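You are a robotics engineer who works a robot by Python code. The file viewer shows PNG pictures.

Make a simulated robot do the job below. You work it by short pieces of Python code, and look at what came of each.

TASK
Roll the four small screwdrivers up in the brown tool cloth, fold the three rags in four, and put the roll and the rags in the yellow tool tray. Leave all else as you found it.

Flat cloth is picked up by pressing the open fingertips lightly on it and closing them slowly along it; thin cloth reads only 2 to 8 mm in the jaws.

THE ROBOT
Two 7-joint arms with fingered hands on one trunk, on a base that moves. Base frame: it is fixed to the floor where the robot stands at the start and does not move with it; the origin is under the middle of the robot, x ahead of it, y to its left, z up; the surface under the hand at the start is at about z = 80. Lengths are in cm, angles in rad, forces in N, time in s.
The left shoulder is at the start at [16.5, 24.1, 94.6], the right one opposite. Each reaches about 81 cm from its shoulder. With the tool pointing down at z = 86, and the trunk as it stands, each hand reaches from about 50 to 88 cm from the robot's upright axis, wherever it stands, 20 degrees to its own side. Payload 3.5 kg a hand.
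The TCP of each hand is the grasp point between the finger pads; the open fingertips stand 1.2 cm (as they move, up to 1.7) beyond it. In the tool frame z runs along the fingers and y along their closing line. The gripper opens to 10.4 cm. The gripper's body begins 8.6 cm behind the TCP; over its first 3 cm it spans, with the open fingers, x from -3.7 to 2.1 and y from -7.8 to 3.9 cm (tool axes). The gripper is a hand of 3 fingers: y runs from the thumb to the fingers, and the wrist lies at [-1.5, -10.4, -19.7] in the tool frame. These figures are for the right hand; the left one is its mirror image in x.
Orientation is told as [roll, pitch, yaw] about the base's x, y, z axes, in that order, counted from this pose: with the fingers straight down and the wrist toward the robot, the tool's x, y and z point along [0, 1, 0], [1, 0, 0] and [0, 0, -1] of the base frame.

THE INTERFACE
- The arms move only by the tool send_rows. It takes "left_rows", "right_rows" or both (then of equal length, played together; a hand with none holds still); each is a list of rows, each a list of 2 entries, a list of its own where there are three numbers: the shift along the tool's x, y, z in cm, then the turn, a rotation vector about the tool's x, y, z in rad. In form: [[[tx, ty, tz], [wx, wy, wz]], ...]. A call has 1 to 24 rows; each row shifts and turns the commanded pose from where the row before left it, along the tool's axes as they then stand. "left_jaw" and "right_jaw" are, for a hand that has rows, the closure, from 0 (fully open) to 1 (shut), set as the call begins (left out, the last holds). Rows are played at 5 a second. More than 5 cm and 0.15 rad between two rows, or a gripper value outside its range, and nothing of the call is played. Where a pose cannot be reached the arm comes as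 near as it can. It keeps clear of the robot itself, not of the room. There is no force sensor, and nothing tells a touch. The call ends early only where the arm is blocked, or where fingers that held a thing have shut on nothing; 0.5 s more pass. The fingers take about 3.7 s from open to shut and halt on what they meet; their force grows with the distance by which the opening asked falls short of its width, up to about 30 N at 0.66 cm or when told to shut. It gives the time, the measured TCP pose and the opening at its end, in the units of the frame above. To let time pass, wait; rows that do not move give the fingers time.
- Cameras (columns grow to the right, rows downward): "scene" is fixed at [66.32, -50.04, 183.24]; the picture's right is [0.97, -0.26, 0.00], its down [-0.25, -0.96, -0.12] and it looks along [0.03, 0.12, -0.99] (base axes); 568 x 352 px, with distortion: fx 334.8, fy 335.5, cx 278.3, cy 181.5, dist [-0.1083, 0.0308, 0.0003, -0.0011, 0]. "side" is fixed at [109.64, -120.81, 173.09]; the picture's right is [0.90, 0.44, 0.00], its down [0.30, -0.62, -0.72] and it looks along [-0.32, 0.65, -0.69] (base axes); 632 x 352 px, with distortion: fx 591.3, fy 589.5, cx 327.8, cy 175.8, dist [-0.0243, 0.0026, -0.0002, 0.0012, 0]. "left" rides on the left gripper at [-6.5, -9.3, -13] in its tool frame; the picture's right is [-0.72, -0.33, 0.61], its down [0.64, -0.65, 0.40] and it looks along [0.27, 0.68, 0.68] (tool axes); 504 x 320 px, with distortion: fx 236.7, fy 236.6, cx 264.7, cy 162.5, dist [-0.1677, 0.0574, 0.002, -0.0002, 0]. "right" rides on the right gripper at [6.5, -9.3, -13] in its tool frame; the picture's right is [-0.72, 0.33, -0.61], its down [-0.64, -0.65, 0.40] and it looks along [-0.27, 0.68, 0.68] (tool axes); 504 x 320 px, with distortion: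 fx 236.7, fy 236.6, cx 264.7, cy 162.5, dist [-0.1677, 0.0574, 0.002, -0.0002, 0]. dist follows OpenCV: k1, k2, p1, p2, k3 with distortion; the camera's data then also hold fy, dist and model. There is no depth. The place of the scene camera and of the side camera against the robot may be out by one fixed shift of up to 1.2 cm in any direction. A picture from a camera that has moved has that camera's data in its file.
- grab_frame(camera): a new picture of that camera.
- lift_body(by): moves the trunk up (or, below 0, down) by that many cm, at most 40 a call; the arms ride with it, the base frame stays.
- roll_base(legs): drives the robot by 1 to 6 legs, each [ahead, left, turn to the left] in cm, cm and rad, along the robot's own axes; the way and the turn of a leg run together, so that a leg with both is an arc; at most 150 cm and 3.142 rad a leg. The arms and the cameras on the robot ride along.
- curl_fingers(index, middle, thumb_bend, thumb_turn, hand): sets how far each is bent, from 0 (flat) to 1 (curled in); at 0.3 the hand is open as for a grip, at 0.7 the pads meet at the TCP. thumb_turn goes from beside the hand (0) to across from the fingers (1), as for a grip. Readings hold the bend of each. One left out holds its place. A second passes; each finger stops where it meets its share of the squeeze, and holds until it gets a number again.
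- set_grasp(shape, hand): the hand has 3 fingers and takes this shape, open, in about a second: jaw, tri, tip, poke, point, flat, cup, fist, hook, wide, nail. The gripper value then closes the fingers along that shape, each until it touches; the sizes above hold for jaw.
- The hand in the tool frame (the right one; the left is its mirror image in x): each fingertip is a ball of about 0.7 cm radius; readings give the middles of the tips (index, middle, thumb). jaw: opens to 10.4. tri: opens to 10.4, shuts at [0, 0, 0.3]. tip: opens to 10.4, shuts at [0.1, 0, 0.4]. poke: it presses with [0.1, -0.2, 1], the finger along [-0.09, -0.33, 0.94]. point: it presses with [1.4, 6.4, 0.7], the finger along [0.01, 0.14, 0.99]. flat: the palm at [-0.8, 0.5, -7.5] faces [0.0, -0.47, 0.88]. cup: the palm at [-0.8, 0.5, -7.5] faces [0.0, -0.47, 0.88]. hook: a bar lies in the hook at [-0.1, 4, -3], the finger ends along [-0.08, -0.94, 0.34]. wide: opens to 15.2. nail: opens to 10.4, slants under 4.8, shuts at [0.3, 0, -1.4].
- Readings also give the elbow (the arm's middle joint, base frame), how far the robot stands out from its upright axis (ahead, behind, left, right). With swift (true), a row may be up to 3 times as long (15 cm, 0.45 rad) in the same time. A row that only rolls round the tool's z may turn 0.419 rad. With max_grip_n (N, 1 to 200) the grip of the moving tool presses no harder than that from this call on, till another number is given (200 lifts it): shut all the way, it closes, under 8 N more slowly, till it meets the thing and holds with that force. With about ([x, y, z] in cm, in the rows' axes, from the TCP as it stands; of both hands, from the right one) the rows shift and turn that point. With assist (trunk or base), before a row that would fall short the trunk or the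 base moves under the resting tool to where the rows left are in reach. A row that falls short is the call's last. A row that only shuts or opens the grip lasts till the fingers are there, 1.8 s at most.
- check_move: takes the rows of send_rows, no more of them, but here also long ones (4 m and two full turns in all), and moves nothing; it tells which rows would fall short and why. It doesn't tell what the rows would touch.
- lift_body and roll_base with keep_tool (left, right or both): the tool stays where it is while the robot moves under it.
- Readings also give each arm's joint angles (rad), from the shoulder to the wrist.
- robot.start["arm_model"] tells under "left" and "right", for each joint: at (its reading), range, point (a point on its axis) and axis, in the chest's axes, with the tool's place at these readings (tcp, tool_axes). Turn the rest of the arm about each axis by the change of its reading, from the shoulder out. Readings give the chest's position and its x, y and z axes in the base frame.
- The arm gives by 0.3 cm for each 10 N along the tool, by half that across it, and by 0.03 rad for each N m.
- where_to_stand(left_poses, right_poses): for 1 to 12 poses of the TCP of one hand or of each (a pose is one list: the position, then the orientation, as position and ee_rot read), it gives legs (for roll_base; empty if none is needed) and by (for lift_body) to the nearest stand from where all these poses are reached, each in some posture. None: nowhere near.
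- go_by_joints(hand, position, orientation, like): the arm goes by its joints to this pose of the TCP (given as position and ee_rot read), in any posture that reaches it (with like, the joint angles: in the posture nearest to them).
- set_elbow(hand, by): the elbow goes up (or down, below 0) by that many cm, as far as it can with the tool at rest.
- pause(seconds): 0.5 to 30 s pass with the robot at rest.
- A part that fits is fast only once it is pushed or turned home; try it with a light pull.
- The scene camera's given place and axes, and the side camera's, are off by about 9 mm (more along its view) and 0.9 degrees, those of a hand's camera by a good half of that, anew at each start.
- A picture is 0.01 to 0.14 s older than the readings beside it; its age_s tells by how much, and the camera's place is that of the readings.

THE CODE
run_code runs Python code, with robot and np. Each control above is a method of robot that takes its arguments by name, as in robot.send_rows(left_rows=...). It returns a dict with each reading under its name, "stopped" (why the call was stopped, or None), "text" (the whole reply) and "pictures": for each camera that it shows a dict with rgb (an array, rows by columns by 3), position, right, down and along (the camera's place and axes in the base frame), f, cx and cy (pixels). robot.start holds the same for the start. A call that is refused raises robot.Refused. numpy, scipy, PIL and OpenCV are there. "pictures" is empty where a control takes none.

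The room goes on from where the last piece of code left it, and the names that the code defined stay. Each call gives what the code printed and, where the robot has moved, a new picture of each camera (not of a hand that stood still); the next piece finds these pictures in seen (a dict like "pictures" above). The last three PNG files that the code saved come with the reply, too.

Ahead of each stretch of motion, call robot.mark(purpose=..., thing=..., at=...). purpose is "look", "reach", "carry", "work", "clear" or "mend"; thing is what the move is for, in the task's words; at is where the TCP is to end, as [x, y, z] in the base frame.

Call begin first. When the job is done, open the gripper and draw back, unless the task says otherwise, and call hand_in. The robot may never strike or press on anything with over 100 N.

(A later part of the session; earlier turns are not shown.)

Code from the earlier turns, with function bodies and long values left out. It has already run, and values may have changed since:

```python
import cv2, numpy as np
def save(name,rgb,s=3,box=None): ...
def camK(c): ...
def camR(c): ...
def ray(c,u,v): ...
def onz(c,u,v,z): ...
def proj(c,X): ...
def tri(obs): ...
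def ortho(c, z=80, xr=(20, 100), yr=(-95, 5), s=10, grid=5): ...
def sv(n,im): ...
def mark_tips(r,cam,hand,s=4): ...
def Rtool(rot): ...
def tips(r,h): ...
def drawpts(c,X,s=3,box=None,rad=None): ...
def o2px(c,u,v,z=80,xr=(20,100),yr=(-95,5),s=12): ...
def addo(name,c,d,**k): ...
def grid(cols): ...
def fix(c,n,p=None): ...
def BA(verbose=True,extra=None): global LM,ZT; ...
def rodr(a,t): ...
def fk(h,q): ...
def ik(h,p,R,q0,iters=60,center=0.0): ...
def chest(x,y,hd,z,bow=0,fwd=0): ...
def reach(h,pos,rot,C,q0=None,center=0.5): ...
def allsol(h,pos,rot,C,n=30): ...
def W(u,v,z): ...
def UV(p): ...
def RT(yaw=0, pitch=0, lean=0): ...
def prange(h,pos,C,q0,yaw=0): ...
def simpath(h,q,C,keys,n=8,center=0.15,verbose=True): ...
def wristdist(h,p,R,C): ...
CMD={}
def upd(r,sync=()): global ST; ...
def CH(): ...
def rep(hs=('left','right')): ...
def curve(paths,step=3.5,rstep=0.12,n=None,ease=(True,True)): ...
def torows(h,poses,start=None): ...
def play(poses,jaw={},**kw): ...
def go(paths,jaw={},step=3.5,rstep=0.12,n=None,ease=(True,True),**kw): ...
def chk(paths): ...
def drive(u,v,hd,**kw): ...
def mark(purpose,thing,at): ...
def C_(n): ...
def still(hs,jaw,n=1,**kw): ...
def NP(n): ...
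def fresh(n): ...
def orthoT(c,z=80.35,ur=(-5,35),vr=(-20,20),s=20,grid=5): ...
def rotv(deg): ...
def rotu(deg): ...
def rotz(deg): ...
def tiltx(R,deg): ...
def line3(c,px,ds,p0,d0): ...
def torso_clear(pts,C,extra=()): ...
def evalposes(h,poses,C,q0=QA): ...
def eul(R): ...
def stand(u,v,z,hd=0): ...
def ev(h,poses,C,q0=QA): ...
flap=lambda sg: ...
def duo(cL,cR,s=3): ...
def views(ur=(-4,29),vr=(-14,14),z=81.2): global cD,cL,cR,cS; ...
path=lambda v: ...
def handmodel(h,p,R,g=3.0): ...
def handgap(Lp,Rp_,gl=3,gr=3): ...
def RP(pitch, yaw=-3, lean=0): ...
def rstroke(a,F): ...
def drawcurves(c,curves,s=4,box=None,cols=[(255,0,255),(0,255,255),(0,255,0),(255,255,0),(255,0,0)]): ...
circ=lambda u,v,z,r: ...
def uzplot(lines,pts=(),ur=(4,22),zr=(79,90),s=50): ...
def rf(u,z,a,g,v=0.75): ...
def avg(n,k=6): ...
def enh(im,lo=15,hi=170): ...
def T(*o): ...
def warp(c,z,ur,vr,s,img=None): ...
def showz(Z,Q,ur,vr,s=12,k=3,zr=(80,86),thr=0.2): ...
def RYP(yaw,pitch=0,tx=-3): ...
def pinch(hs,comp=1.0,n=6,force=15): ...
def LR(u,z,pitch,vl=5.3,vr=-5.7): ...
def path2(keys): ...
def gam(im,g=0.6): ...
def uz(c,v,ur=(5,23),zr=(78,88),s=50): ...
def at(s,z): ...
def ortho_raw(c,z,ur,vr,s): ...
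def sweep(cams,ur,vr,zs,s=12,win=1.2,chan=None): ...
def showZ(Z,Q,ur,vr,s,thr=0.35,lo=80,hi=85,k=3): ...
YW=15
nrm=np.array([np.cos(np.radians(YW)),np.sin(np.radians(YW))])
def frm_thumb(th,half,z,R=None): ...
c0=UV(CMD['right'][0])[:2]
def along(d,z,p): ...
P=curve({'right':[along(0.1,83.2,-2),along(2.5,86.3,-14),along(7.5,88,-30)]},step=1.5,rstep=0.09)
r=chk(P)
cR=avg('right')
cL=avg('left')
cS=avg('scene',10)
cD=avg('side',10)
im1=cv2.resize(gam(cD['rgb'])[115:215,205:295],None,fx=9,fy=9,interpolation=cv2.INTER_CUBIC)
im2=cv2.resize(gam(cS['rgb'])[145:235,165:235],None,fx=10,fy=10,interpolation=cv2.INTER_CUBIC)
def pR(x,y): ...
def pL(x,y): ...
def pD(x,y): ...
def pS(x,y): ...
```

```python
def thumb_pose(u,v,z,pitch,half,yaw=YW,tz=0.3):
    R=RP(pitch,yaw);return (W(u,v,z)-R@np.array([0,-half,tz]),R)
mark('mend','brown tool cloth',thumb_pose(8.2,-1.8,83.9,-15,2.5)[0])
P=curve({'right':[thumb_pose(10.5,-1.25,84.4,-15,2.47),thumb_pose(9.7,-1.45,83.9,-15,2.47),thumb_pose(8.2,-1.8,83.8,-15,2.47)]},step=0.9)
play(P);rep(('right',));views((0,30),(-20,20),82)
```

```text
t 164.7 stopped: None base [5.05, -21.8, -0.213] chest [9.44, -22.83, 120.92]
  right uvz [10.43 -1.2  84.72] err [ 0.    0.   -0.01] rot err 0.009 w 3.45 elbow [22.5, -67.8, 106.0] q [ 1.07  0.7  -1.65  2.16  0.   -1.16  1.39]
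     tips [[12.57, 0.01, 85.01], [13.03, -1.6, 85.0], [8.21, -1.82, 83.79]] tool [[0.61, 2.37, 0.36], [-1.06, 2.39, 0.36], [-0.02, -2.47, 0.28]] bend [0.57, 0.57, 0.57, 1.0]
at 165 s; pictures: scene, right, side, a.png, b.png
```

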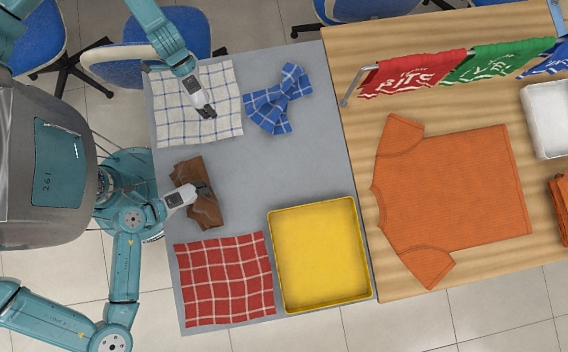

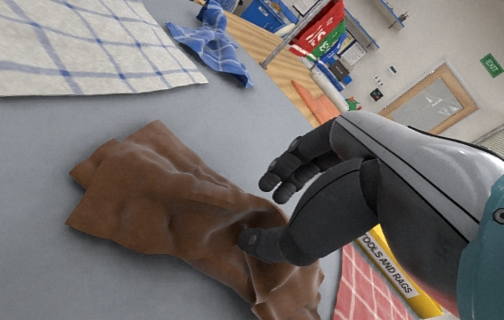

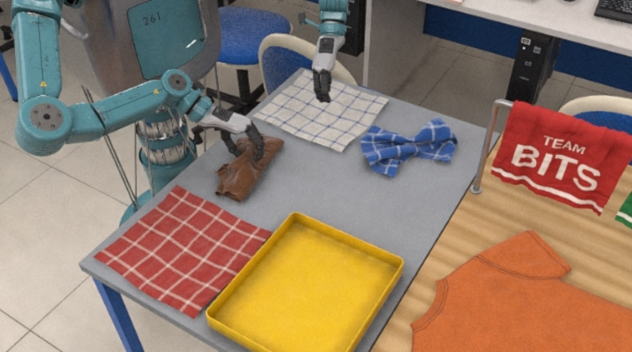

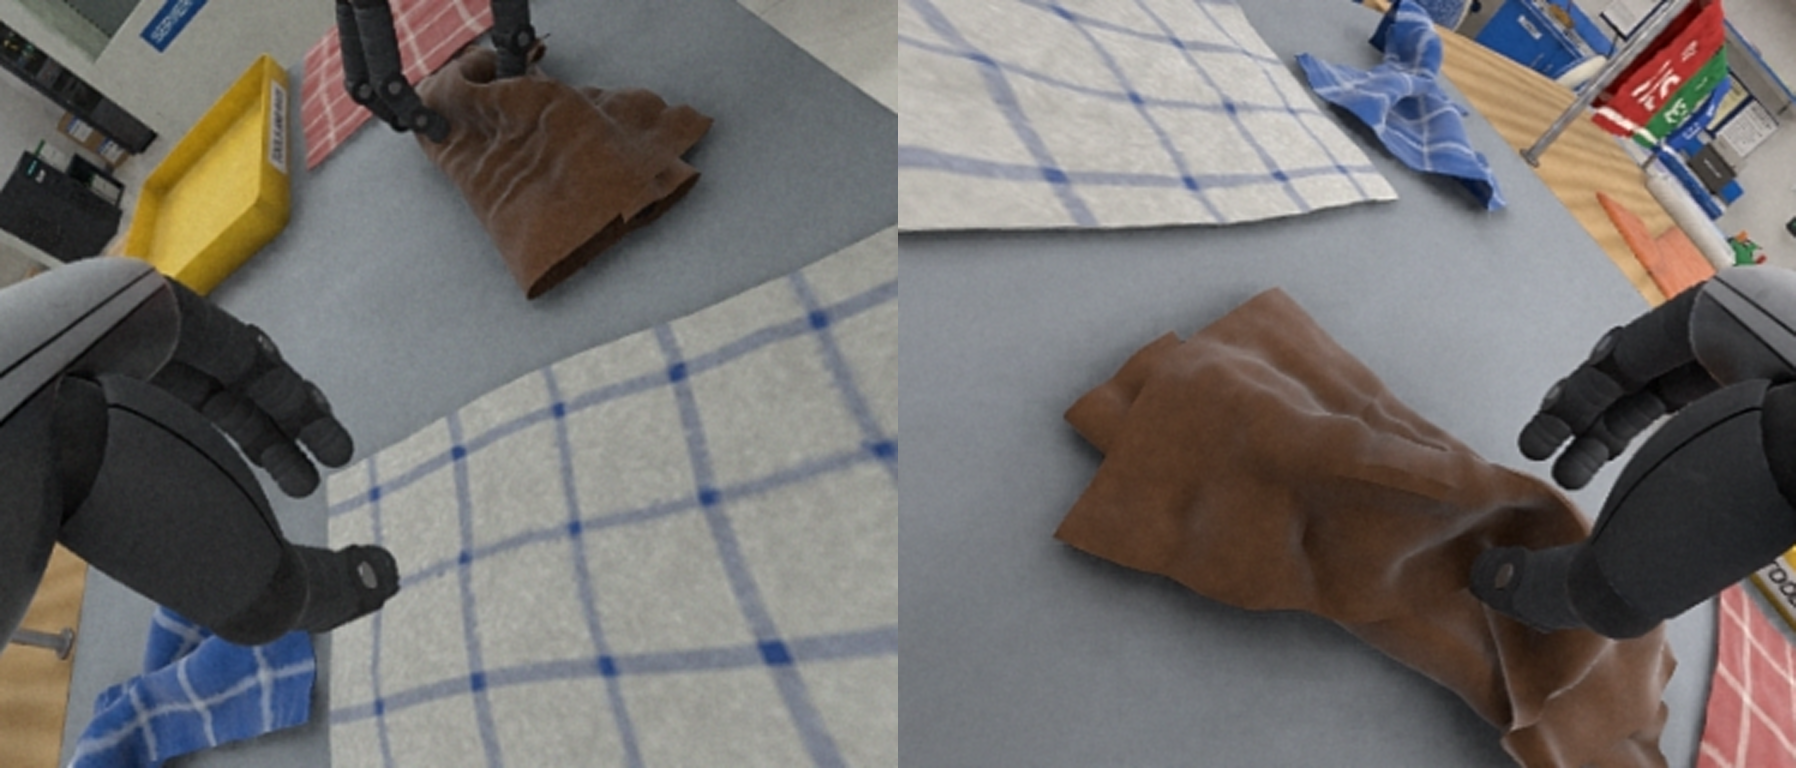

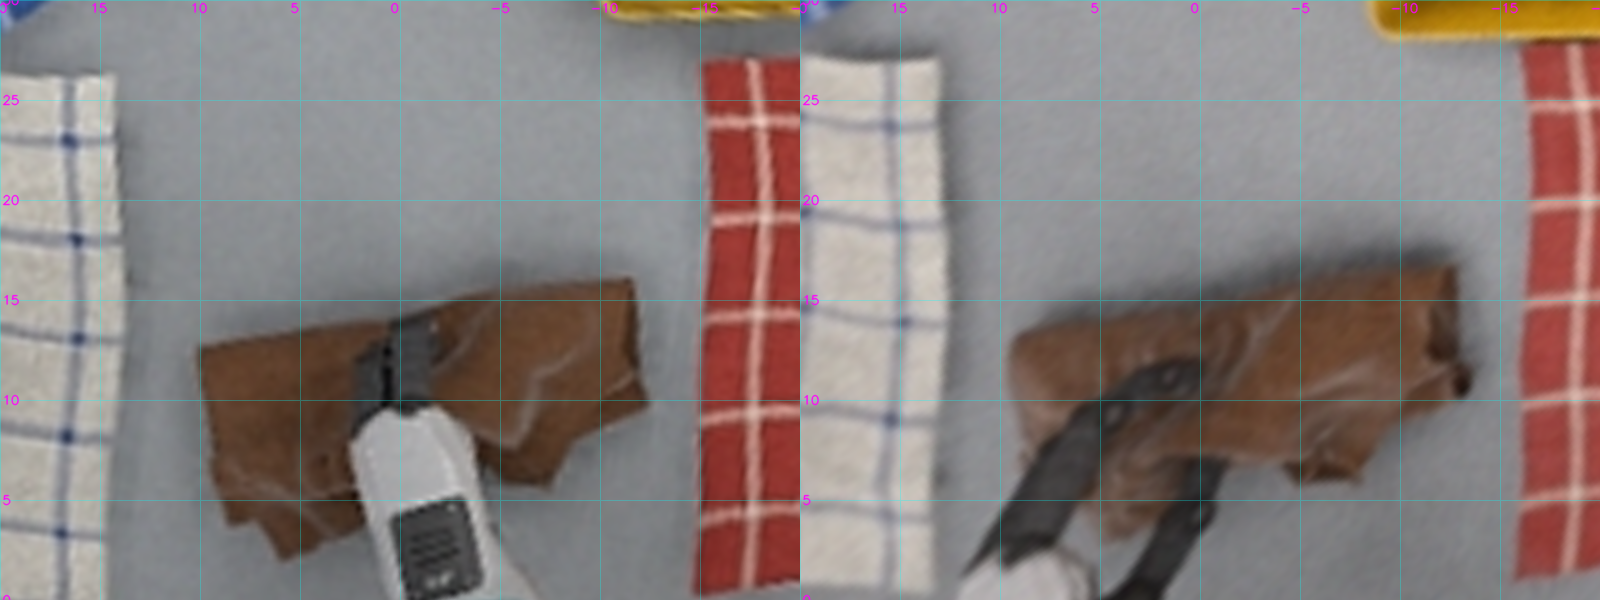

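```python
cRp=cR;cR=avg('right',12);cL=avg('left',12);cS=avg('scene',10);cD=avg('side',10)
def cs(im,lo=10,hi=150,g=0.8): return (255*np.clip((im.astype(float)-lo)/(hi-lo),0,1)**g).astype(np.uint8)
save('a.png',cs(cR['rgb'],10,130),5.5,(60,110,340,320))
save('b.png',cs(cL['rgb'],10,130),8,(265,5,430,135))
im1=cv2.resize(gam(cD['rgb'])[115:215,205:295],None,fx=9,fy=9,interpolation=cv2.INTER_CUBIC)
im2=cv2.resize(gam(cS['rgb'])[145:235,165:235],None,fx=10,fy=10,interpolation=cv2.INTER_CUBIC)
sv('c.png',np.hstack([im1,im2]))
```

```text
at 165 s; pictures: a.png, b.png, c.png
```

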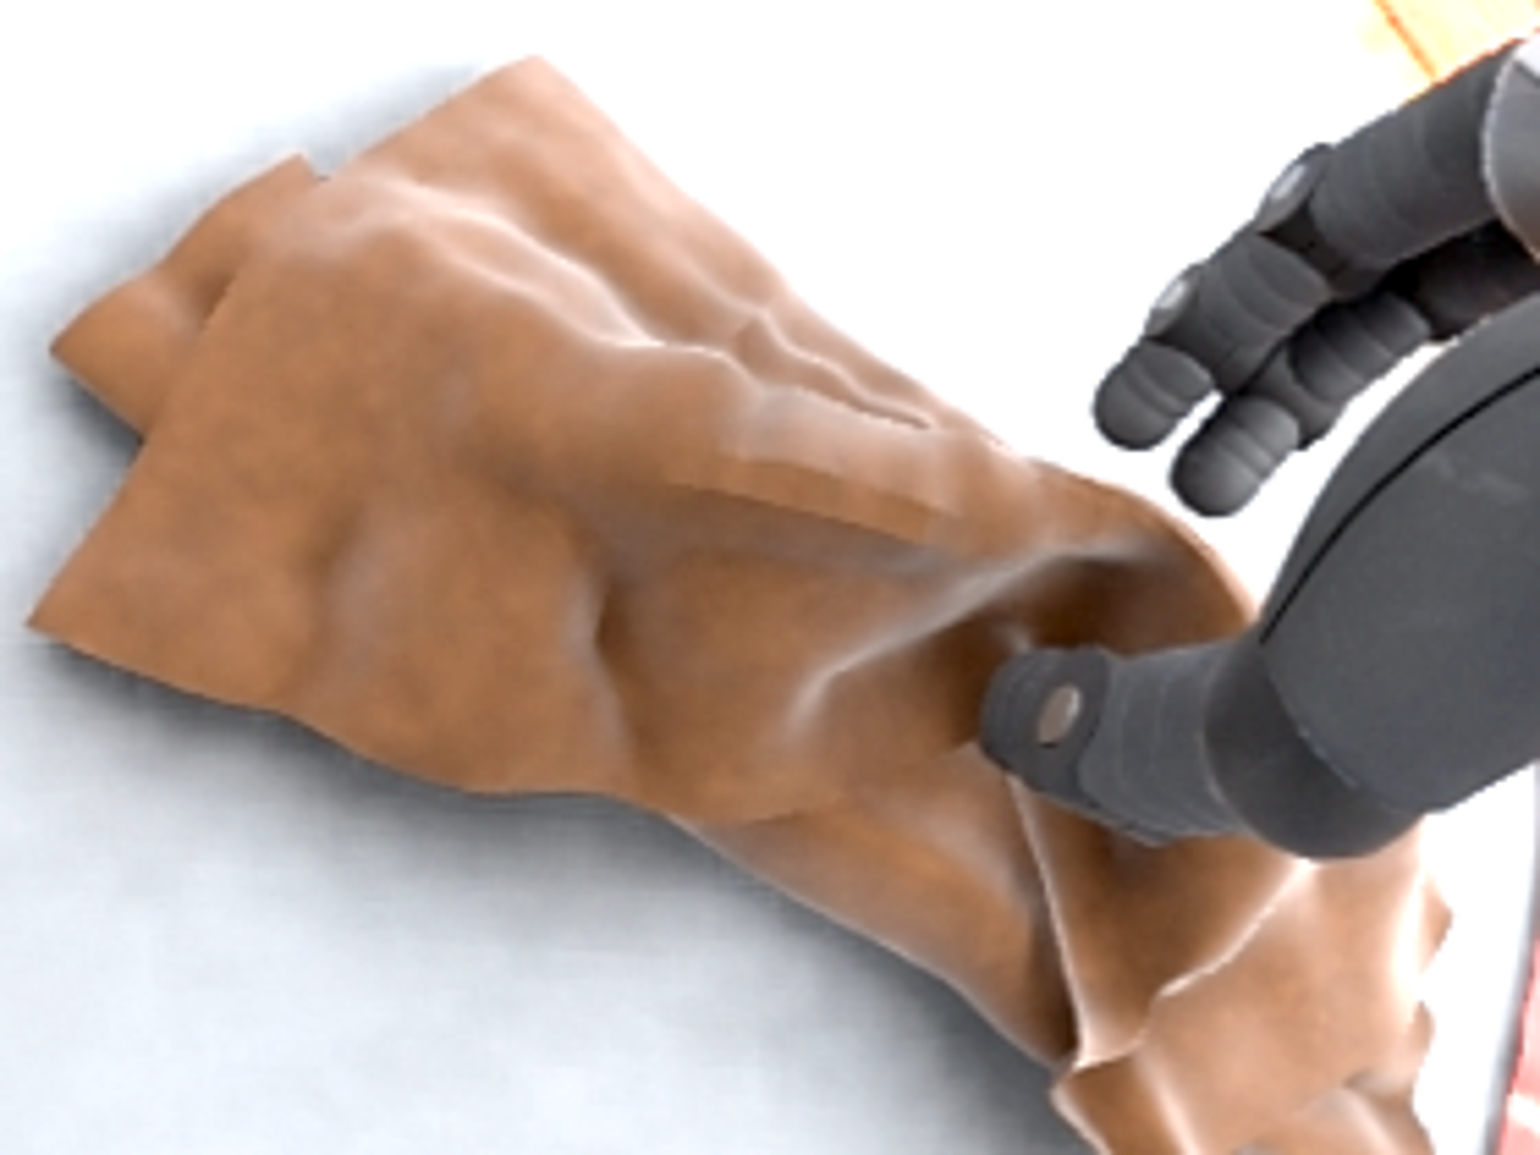

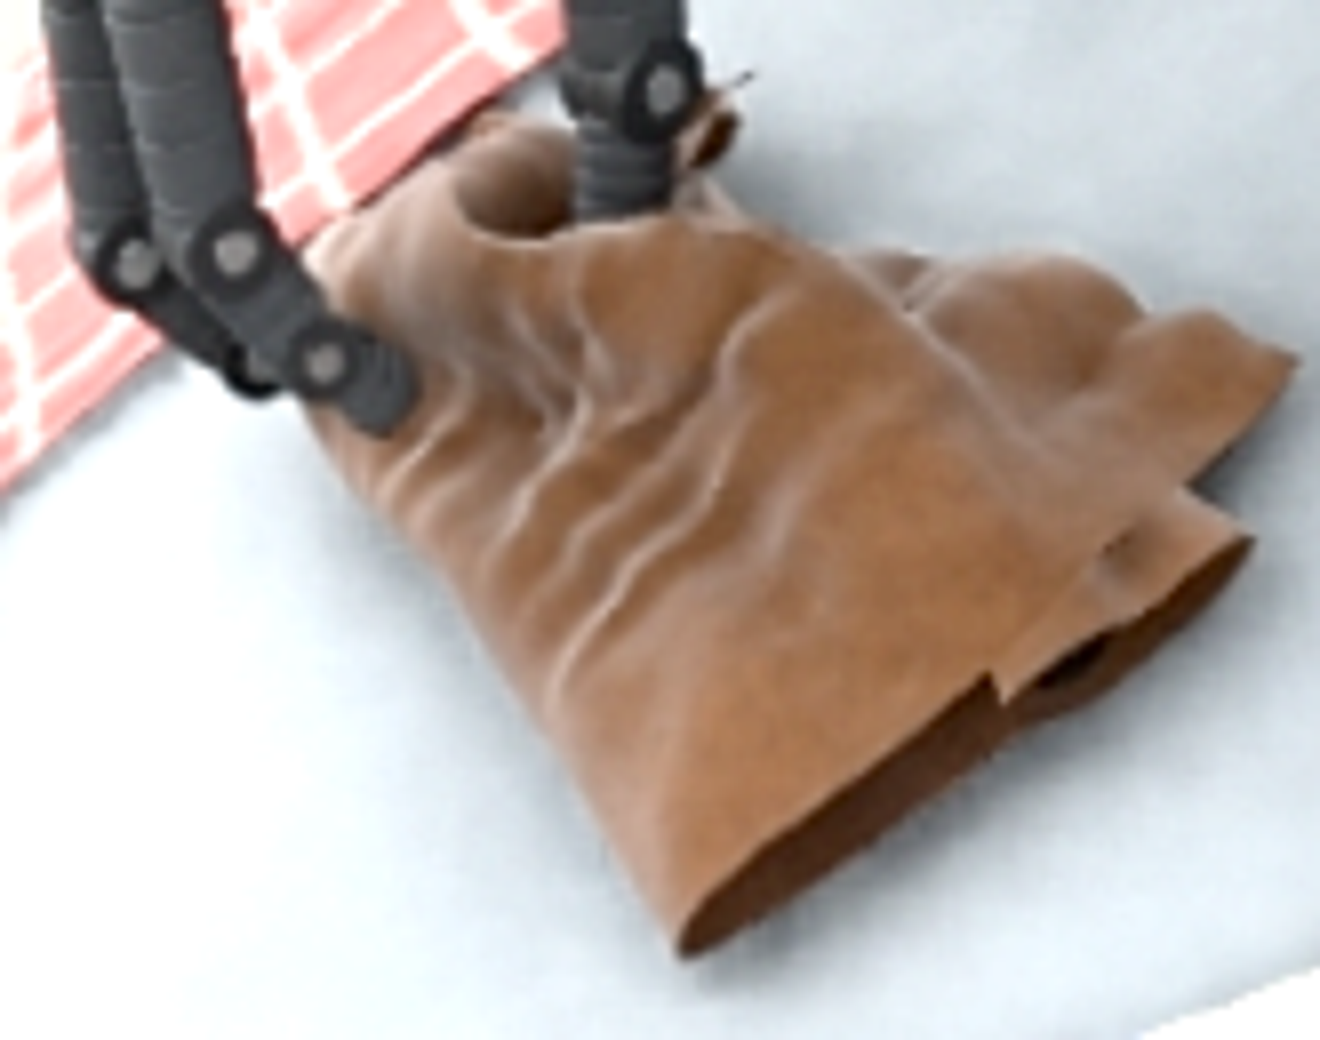

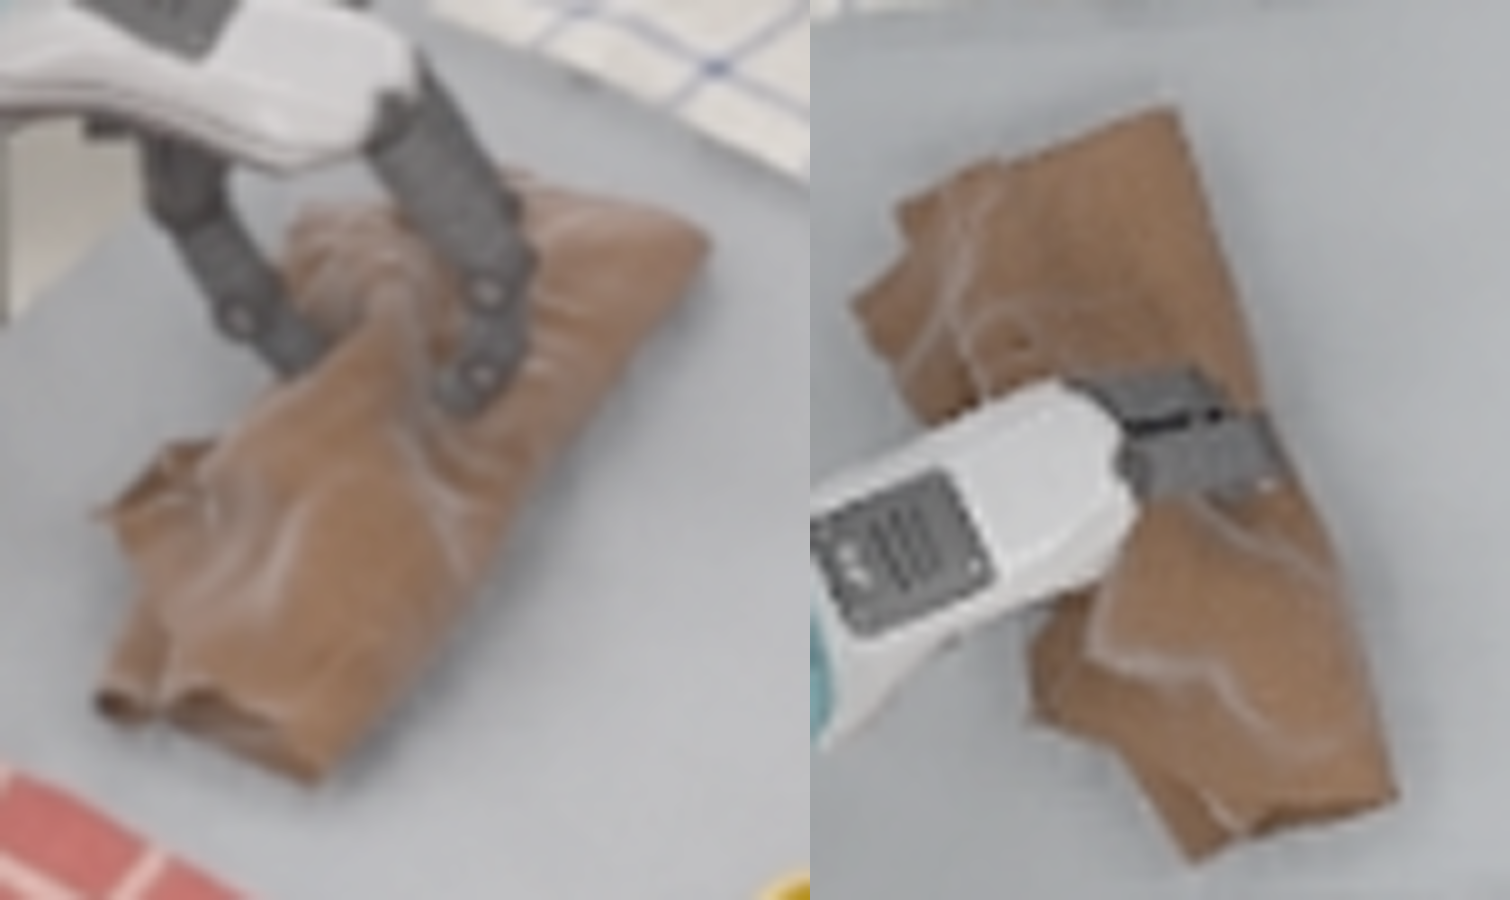

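```python
cR_a,cL_a=cR,cL
K={'right':[(W(10,-1.8,88),RP(-15,25)),(W(9,-6,89),RYP(60,-15)),(W(8,-7.5,88.5),RYP(86,-15))],
   'left':[(W(15,20,90.3),RYP(-74,-7,-1.3)),(W(10,12.5,90),RYP(-84,-12,-1.3)),(W(7,7.5,88.5),RYP(-90,-15,-1.3))]}
P=curve(K,step=3,rstep=0.135);print(len(P['left']),[handgap(a,b,4.5,4.5)[0] for a,b in zip(P['left'],P['right'])])
r=chk(P)
if 'every row' in r['text']:
    mark('mend','brown tool cloth',W(7.5,0,88.5))
    play(P);rep();views((0,30),(-20,20),82)
```

```text
12 [13.7, 12.2, 10.7, 9.5, 8.5, 7.5, 6.5, 5.4, 4.4, 3.5, 3.0, 2.7]
every row is in reach
left fingertips at the last pose, as now bent (base frame): [[43.3, -30.8, 87.9], [44.9, -30.9, 88.4], [44.3, -26.3, 88.1]]
right fingertips at the last pose, as now bent (base frame): [[43.5, -41.2, 88.2], [45.1, -41.5, 88.6], [43.3, -46.1, 88.1]]
t 168.7 stopped: None base [5.05, -21.8, -0.213] chest [9.44, -22.83, 120.93]
  left uvz [ 7.04  7.56 88.43] err [ 0.05  0.06 -0.07] rot err 0.004 w 3.07 elbow [45.4, 8.5, 117.2] q [ 1.61  0.57 -1.96  2.13  0.74 -0.67  0.4 ]
     tips [[6.54, 5.45, 87.88], [8.23, 5.31, 88.44], [7.14, 9.81, 88.15]] tool [[-0.63, 2.1, 0.44], [1.14, 2.25, 0.35], [0.02, -2.26, 0.25]] bend [0.59, 0.59, 0.58, 1.0]
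  right uvz [ 7.97 -7.44 88.58] err [-0.03  0.06  0.08] rot err 0.003 w 3.45 elbow [16.6, -72.4, 108.2] q [ 0.95  0.94 -1.13  2.03  1.42 -0.88 -0.84]
     tips [[7.6, -5.02, 88.24], [9.21, -5.11, 88.67], [7.93, -9.89, 88.15]] tool [[0.61, 2.37, 0.36], [-1.06, 2.39, 0.36], [-0.02, -2.47, 0.28]] bend [0.57, 0.57, 0.57, 1.0]
at 169 s; pictures: scene, right, left, side, a.png, b.png
```

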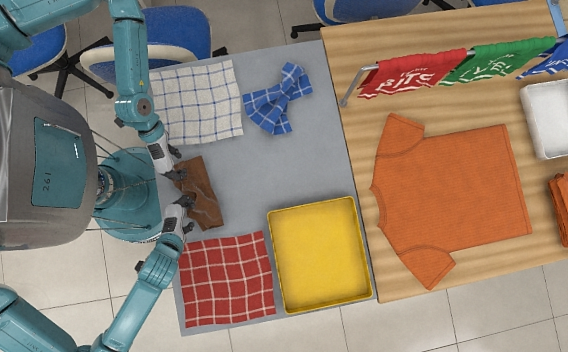

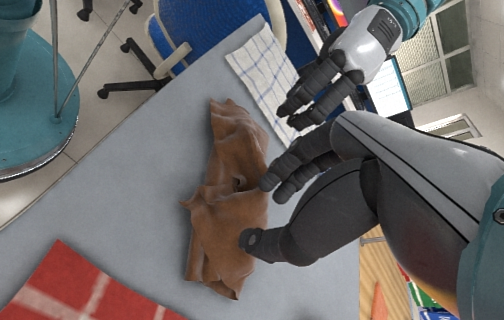

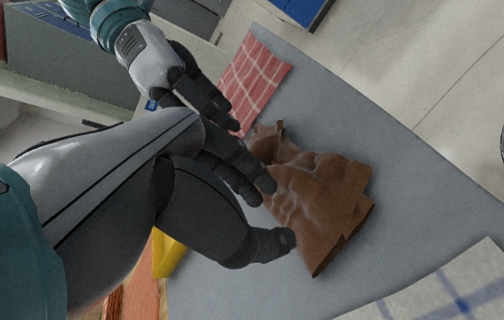

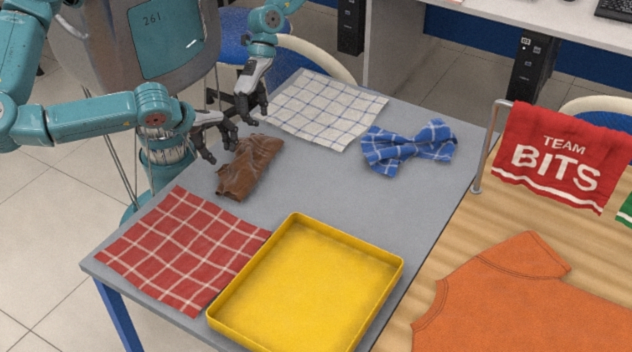

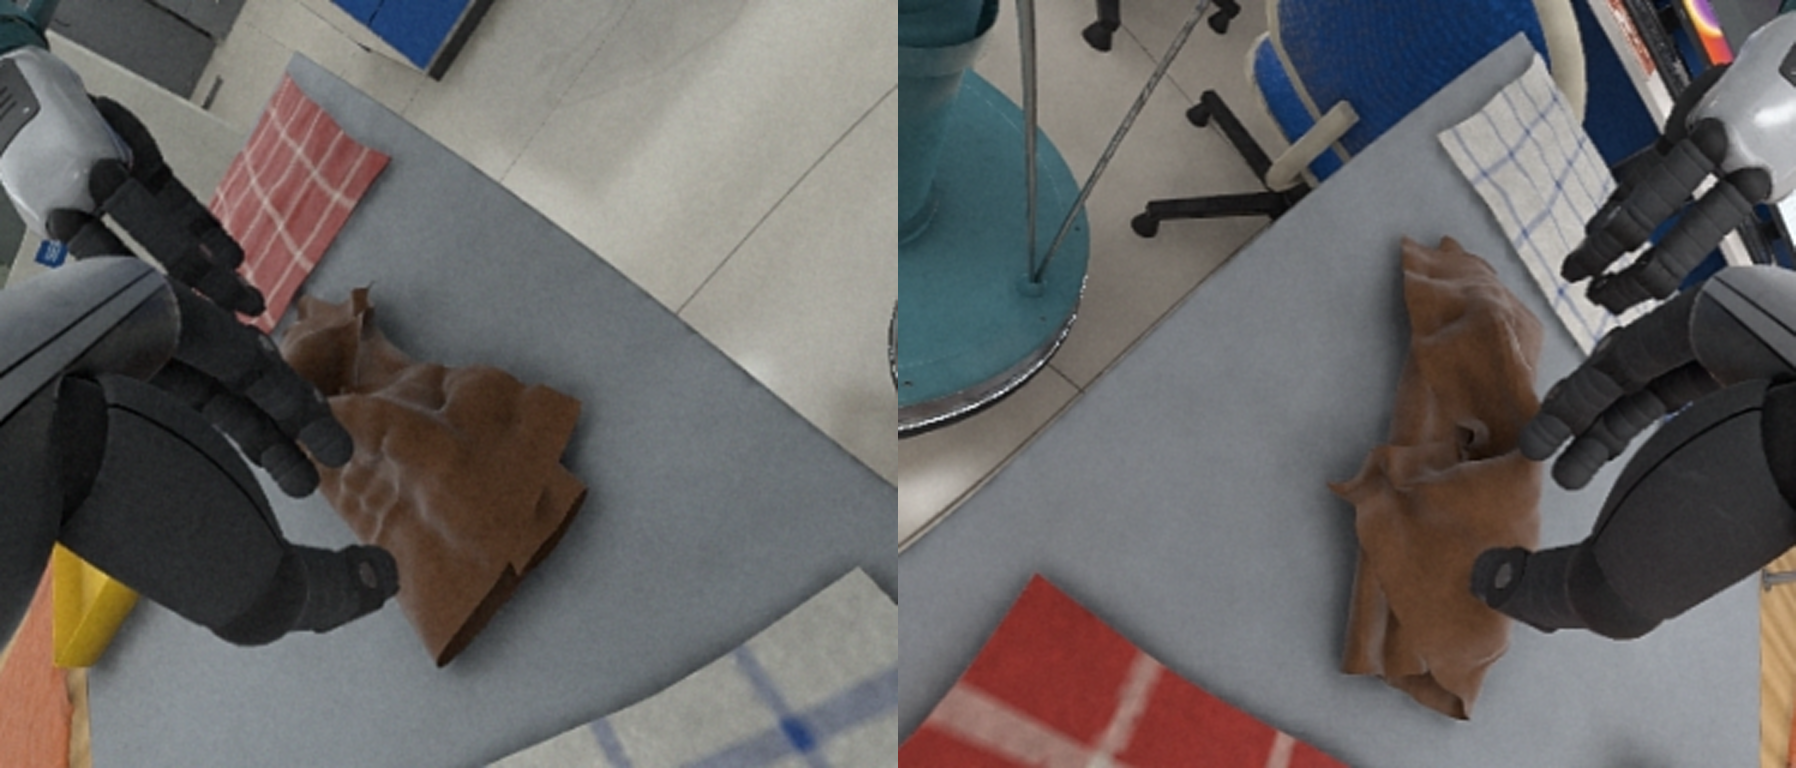

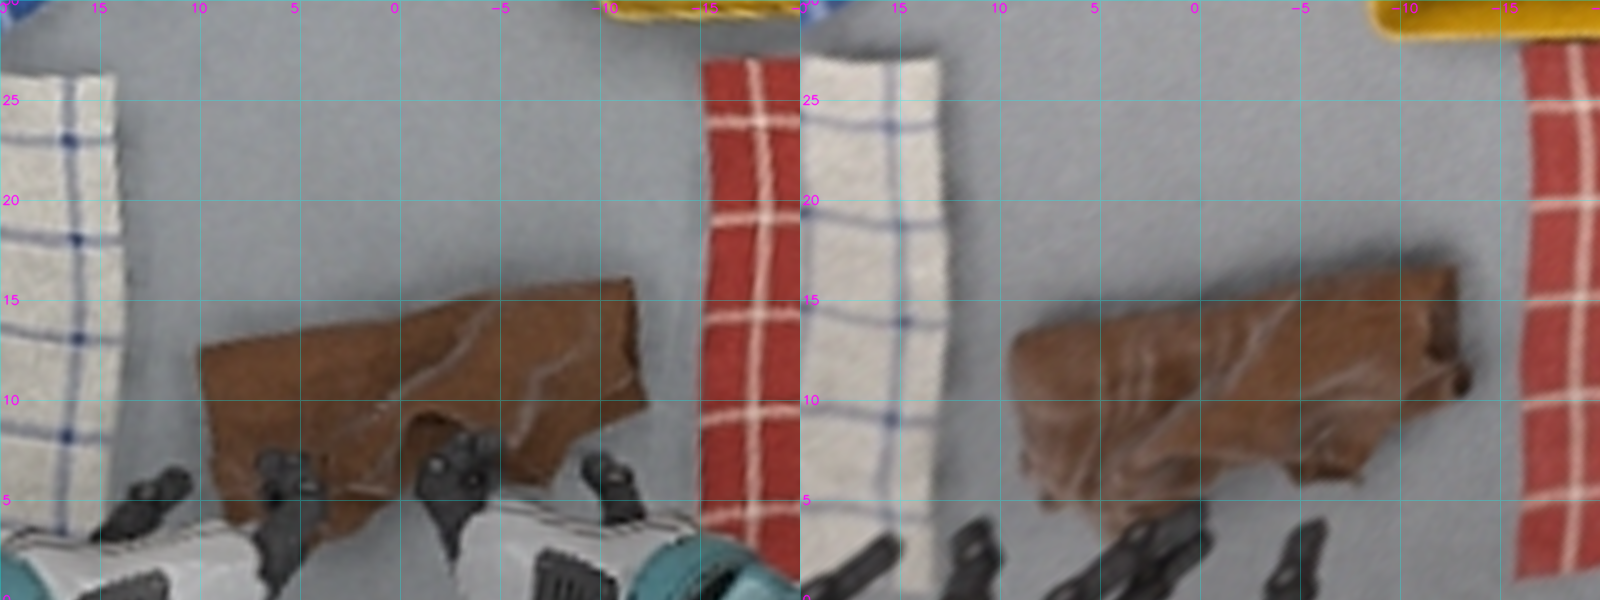

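```python
cR=avg('right',12);cL=avg('left',12);cS=avg('scene',10);cD=avg('side',10)
save('a.png',cs(cR['rgb'],10,130),6,(165,90,295,310))
save('b.png',cs(cL['rgb'],10,110),8,(235,110,385,285))
im1=cv2.resize(gam(cD['rgb'])[115:215,205:295],None,fx=9,fy=9,interpolation=cv2.INTER_CUBIC)
im2=cv2.resize(gam(cS['rgb'])[145:235,165:235],None,fx=10,fy=10,interpolation=cv2.INTER_CUBIC)
sv('c.png',np.hstack([im1,im2]))
```

```text
at 169 s; pictures: a.png, b.png, c.png
```

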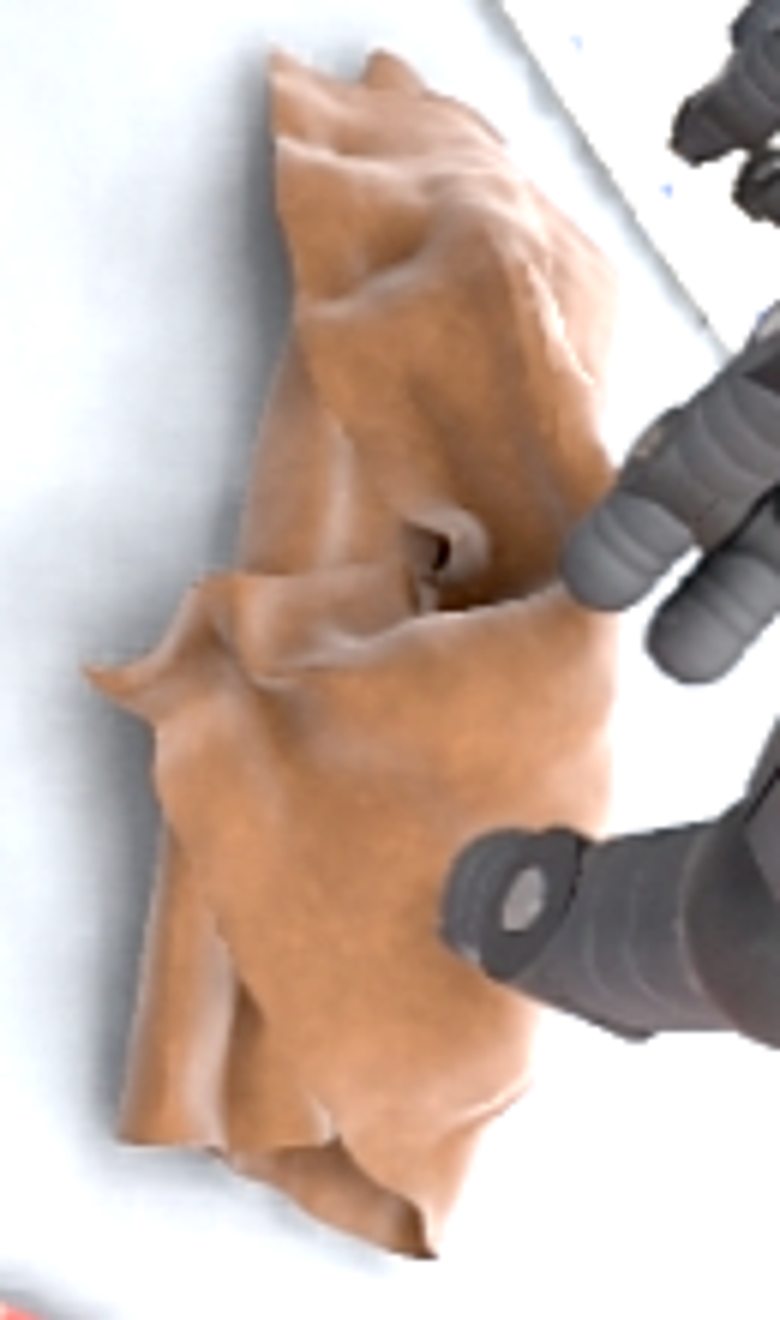

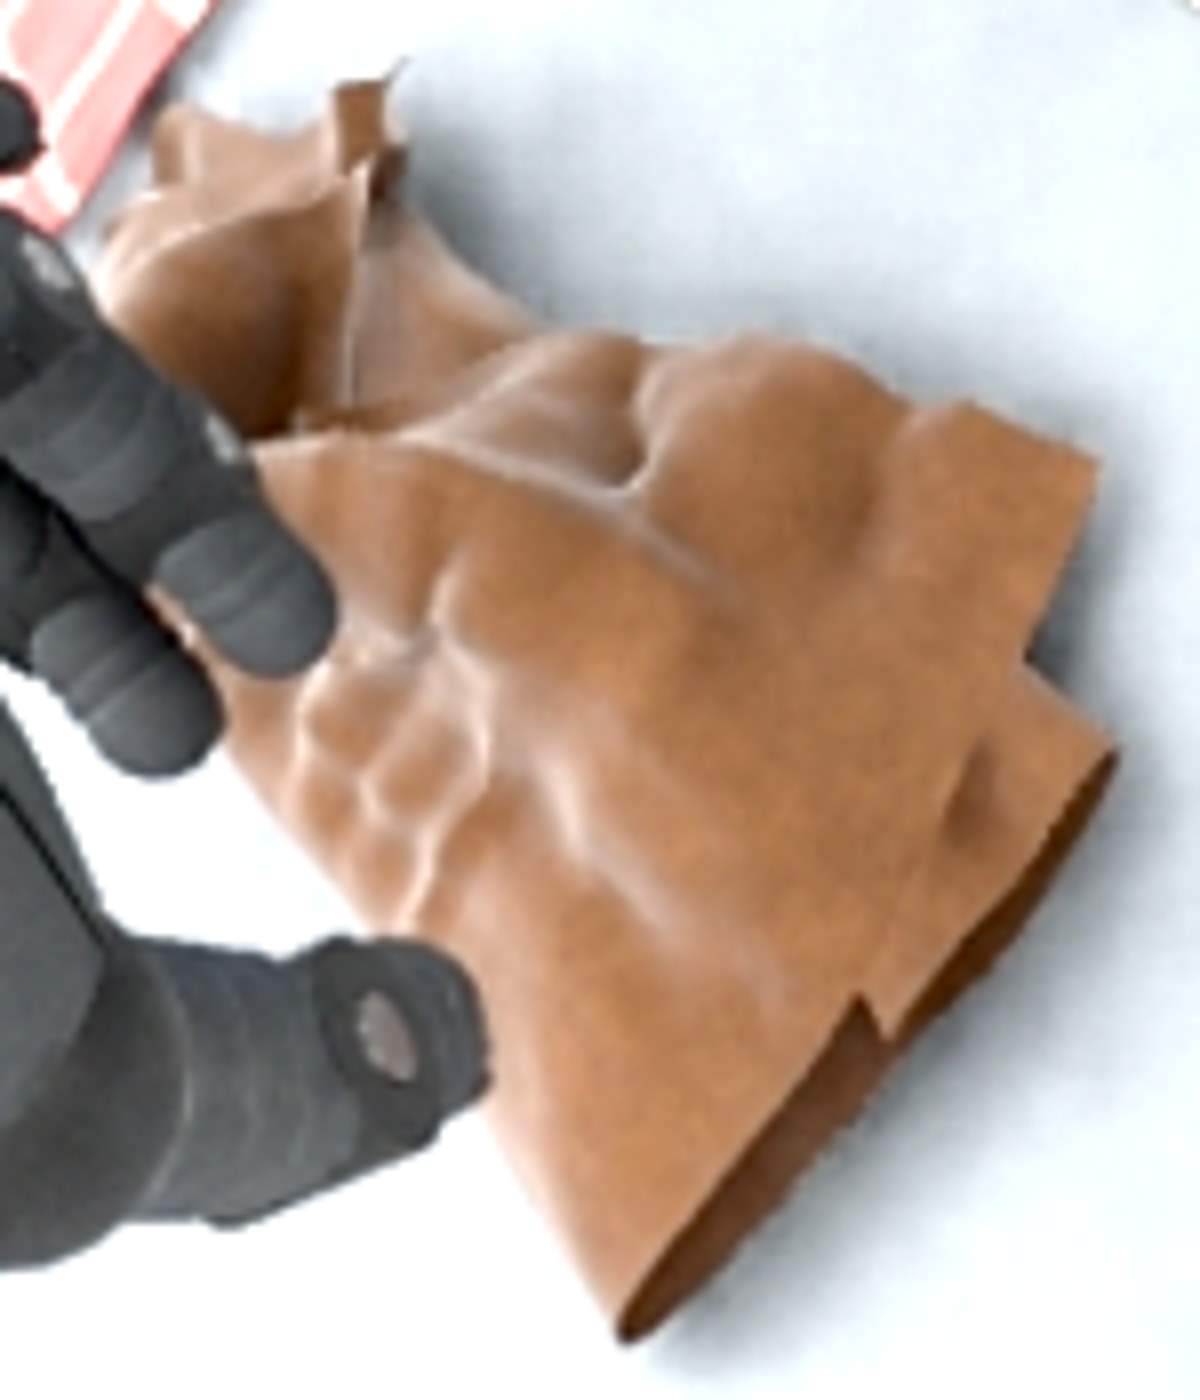

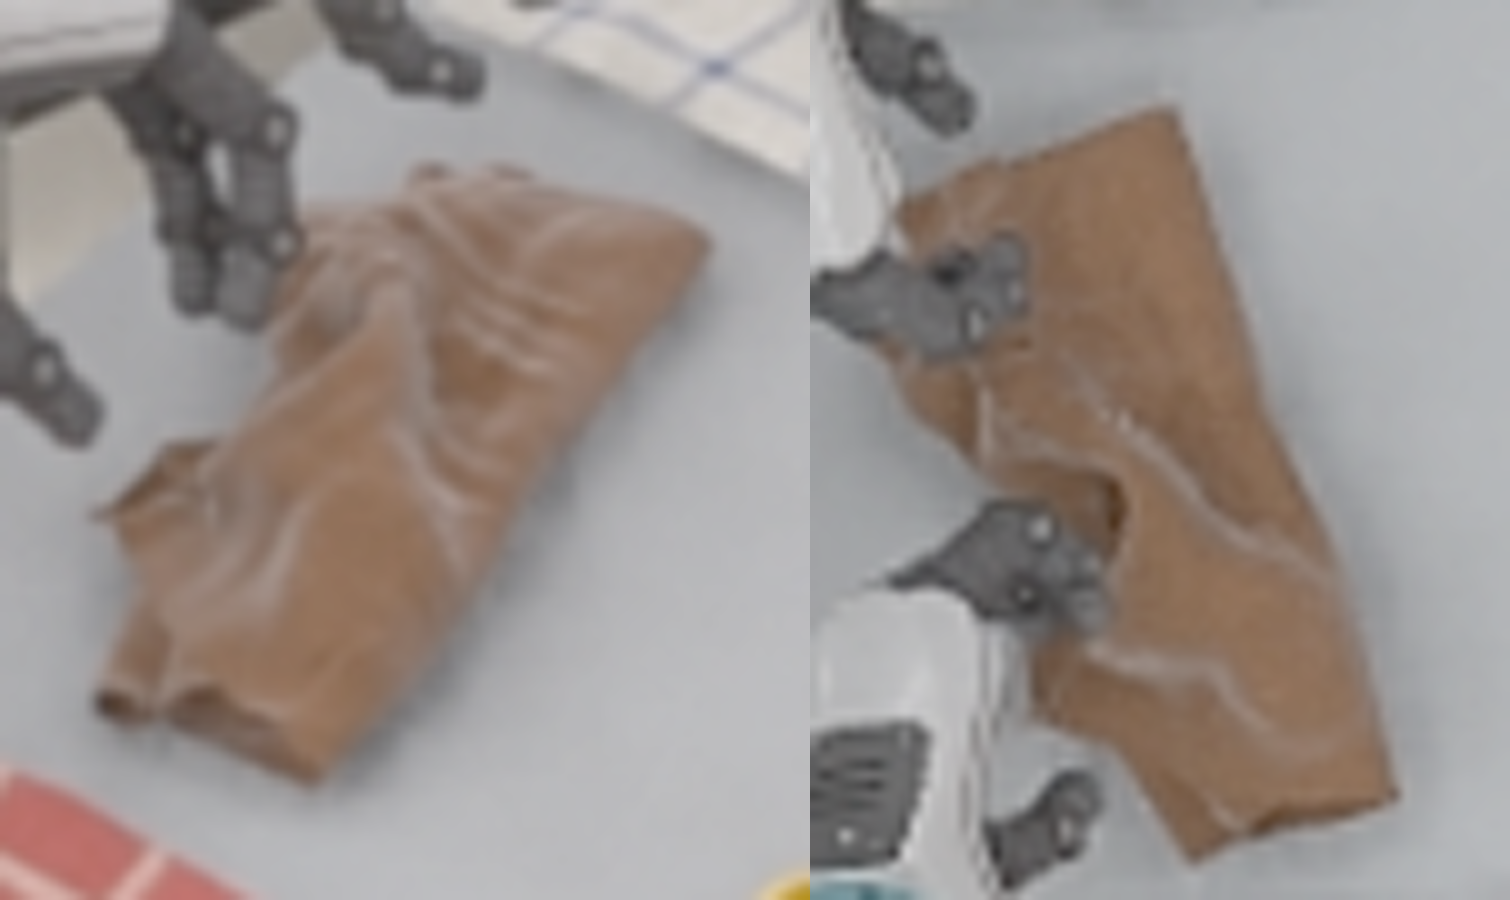

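```python
def pR(x,y): return (cR,165+x/6-.5,90+y/6-.5)
def pL(x,y): return (cL,235+x/8-.5,110+y/8-.5)
def pA(x,y): return (cR_a,60+x/5.5-.5,110+y/5.5-.5)
def pD(x,y): return (cD,205+x/9-.5,115+y/9-.5)
def pS(x,y): return (cS,165+(x-810)/10-.5,145+y/10-.5)
print('tail left corner');T(pR(275,48),pL(1098,462),pA(28,625))
print('edge 2');T(pR(277,138),pL(970,402),pA(280,710))
print('edge 3');T(pR(297,315),pL(640,345),pA(630,800))
print('valley end');T(pR(425,245),pL(635,485),pA(603,600))
print('right corner');T(pR(85,670),pL(408,60),pD(95,517))
print('nose');T(pR(232,578),pL(365,168),pA(1083,1062))
print('nose2');T(pR(205,580),pL(400,148),pA(1055,1085))
print('crest kink');T(pR(255,680),pL(335,92));T(pR(255,680),pA(1160,995))
print('rim');T(pR(410,620),pA(1305,868))
print('edge end');T(pR(410,565),pL(350,410))
print('hump top');T(pD(392,285),pS(1122,420))
# ray checks
for z in (81.5,82,82.5,83): print(z,UV(onz(cL,*pL(1020,660)[1:],z)),UV(onz(cR_a,*pA(142,440)[1:],z)))
T(pL(860,995),pA(322,178))
sv('a.png',np.hstack([cs(orthoT(cR,82.3,(0,18),(-13,11),36),10,130),cs(orthoT(cL,82.3,(0,18),(-13,11),36),10,110)]))
sv('b.png',np.hstack([cs(orthoT(cR_a,82.3,(0,18),(-13,11),36),10,130),cs(orthoT(cS,82.3,(0,18),(-13,11),36),10,170)]))
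```

```text
tail left corner
[ 1.45  6.11 80.63] [0.09, 0.17, 0.13]
edge 2
[ 2.48  4.17 80.66] [0.21, 0.57, 0.36]
edge 3
[ 4.68  0.72 81.45] [0.15, 0.2, 0.18]
valley end
[ 5.37  2.91 82.71] [0.28, 0.29, 0.15]
right corner
[ 5.07 -7.37 81.16] [0.04, 0.16, 0.15]
nose
[ 5.98 -5.13 82.39] [0.15, 0.06, 0.1]
nose2
[ 5.67 -5.22 82.01] [0.07, 0.12, 0.18]
crest kink
[ 6.13 -6.69 82.82] [0.53, 0.53]
[ 7.5  -5.9  82.16] [0.33, 0.33]
rim
[ 7.71 -5.22 85.15] [0.42, 0.42]
edge end
[ 8.62 -2.29 82.24] [0.15, 0.15]
hump top
[10.11  0.25 85.63] [0.4, 0.4]
81.5 [ 3.05  7.57 81.5 ] [ 3.13  7.11 81.5 ]
82 [ 2.89  7.83 82.  ] [ 2.88  6.92 82.  ]
82.5 [ 2.73  8.09 82.5 ] [ 2.63  6.74 82.5 ]
83 [ 2.56  8.35 83.  ] [ 2.38  6.55 83.  ]
[ 6.68  9.18 81.75] [0.13, 0.13]
at 169 s; pictures: a.png, b.png
```

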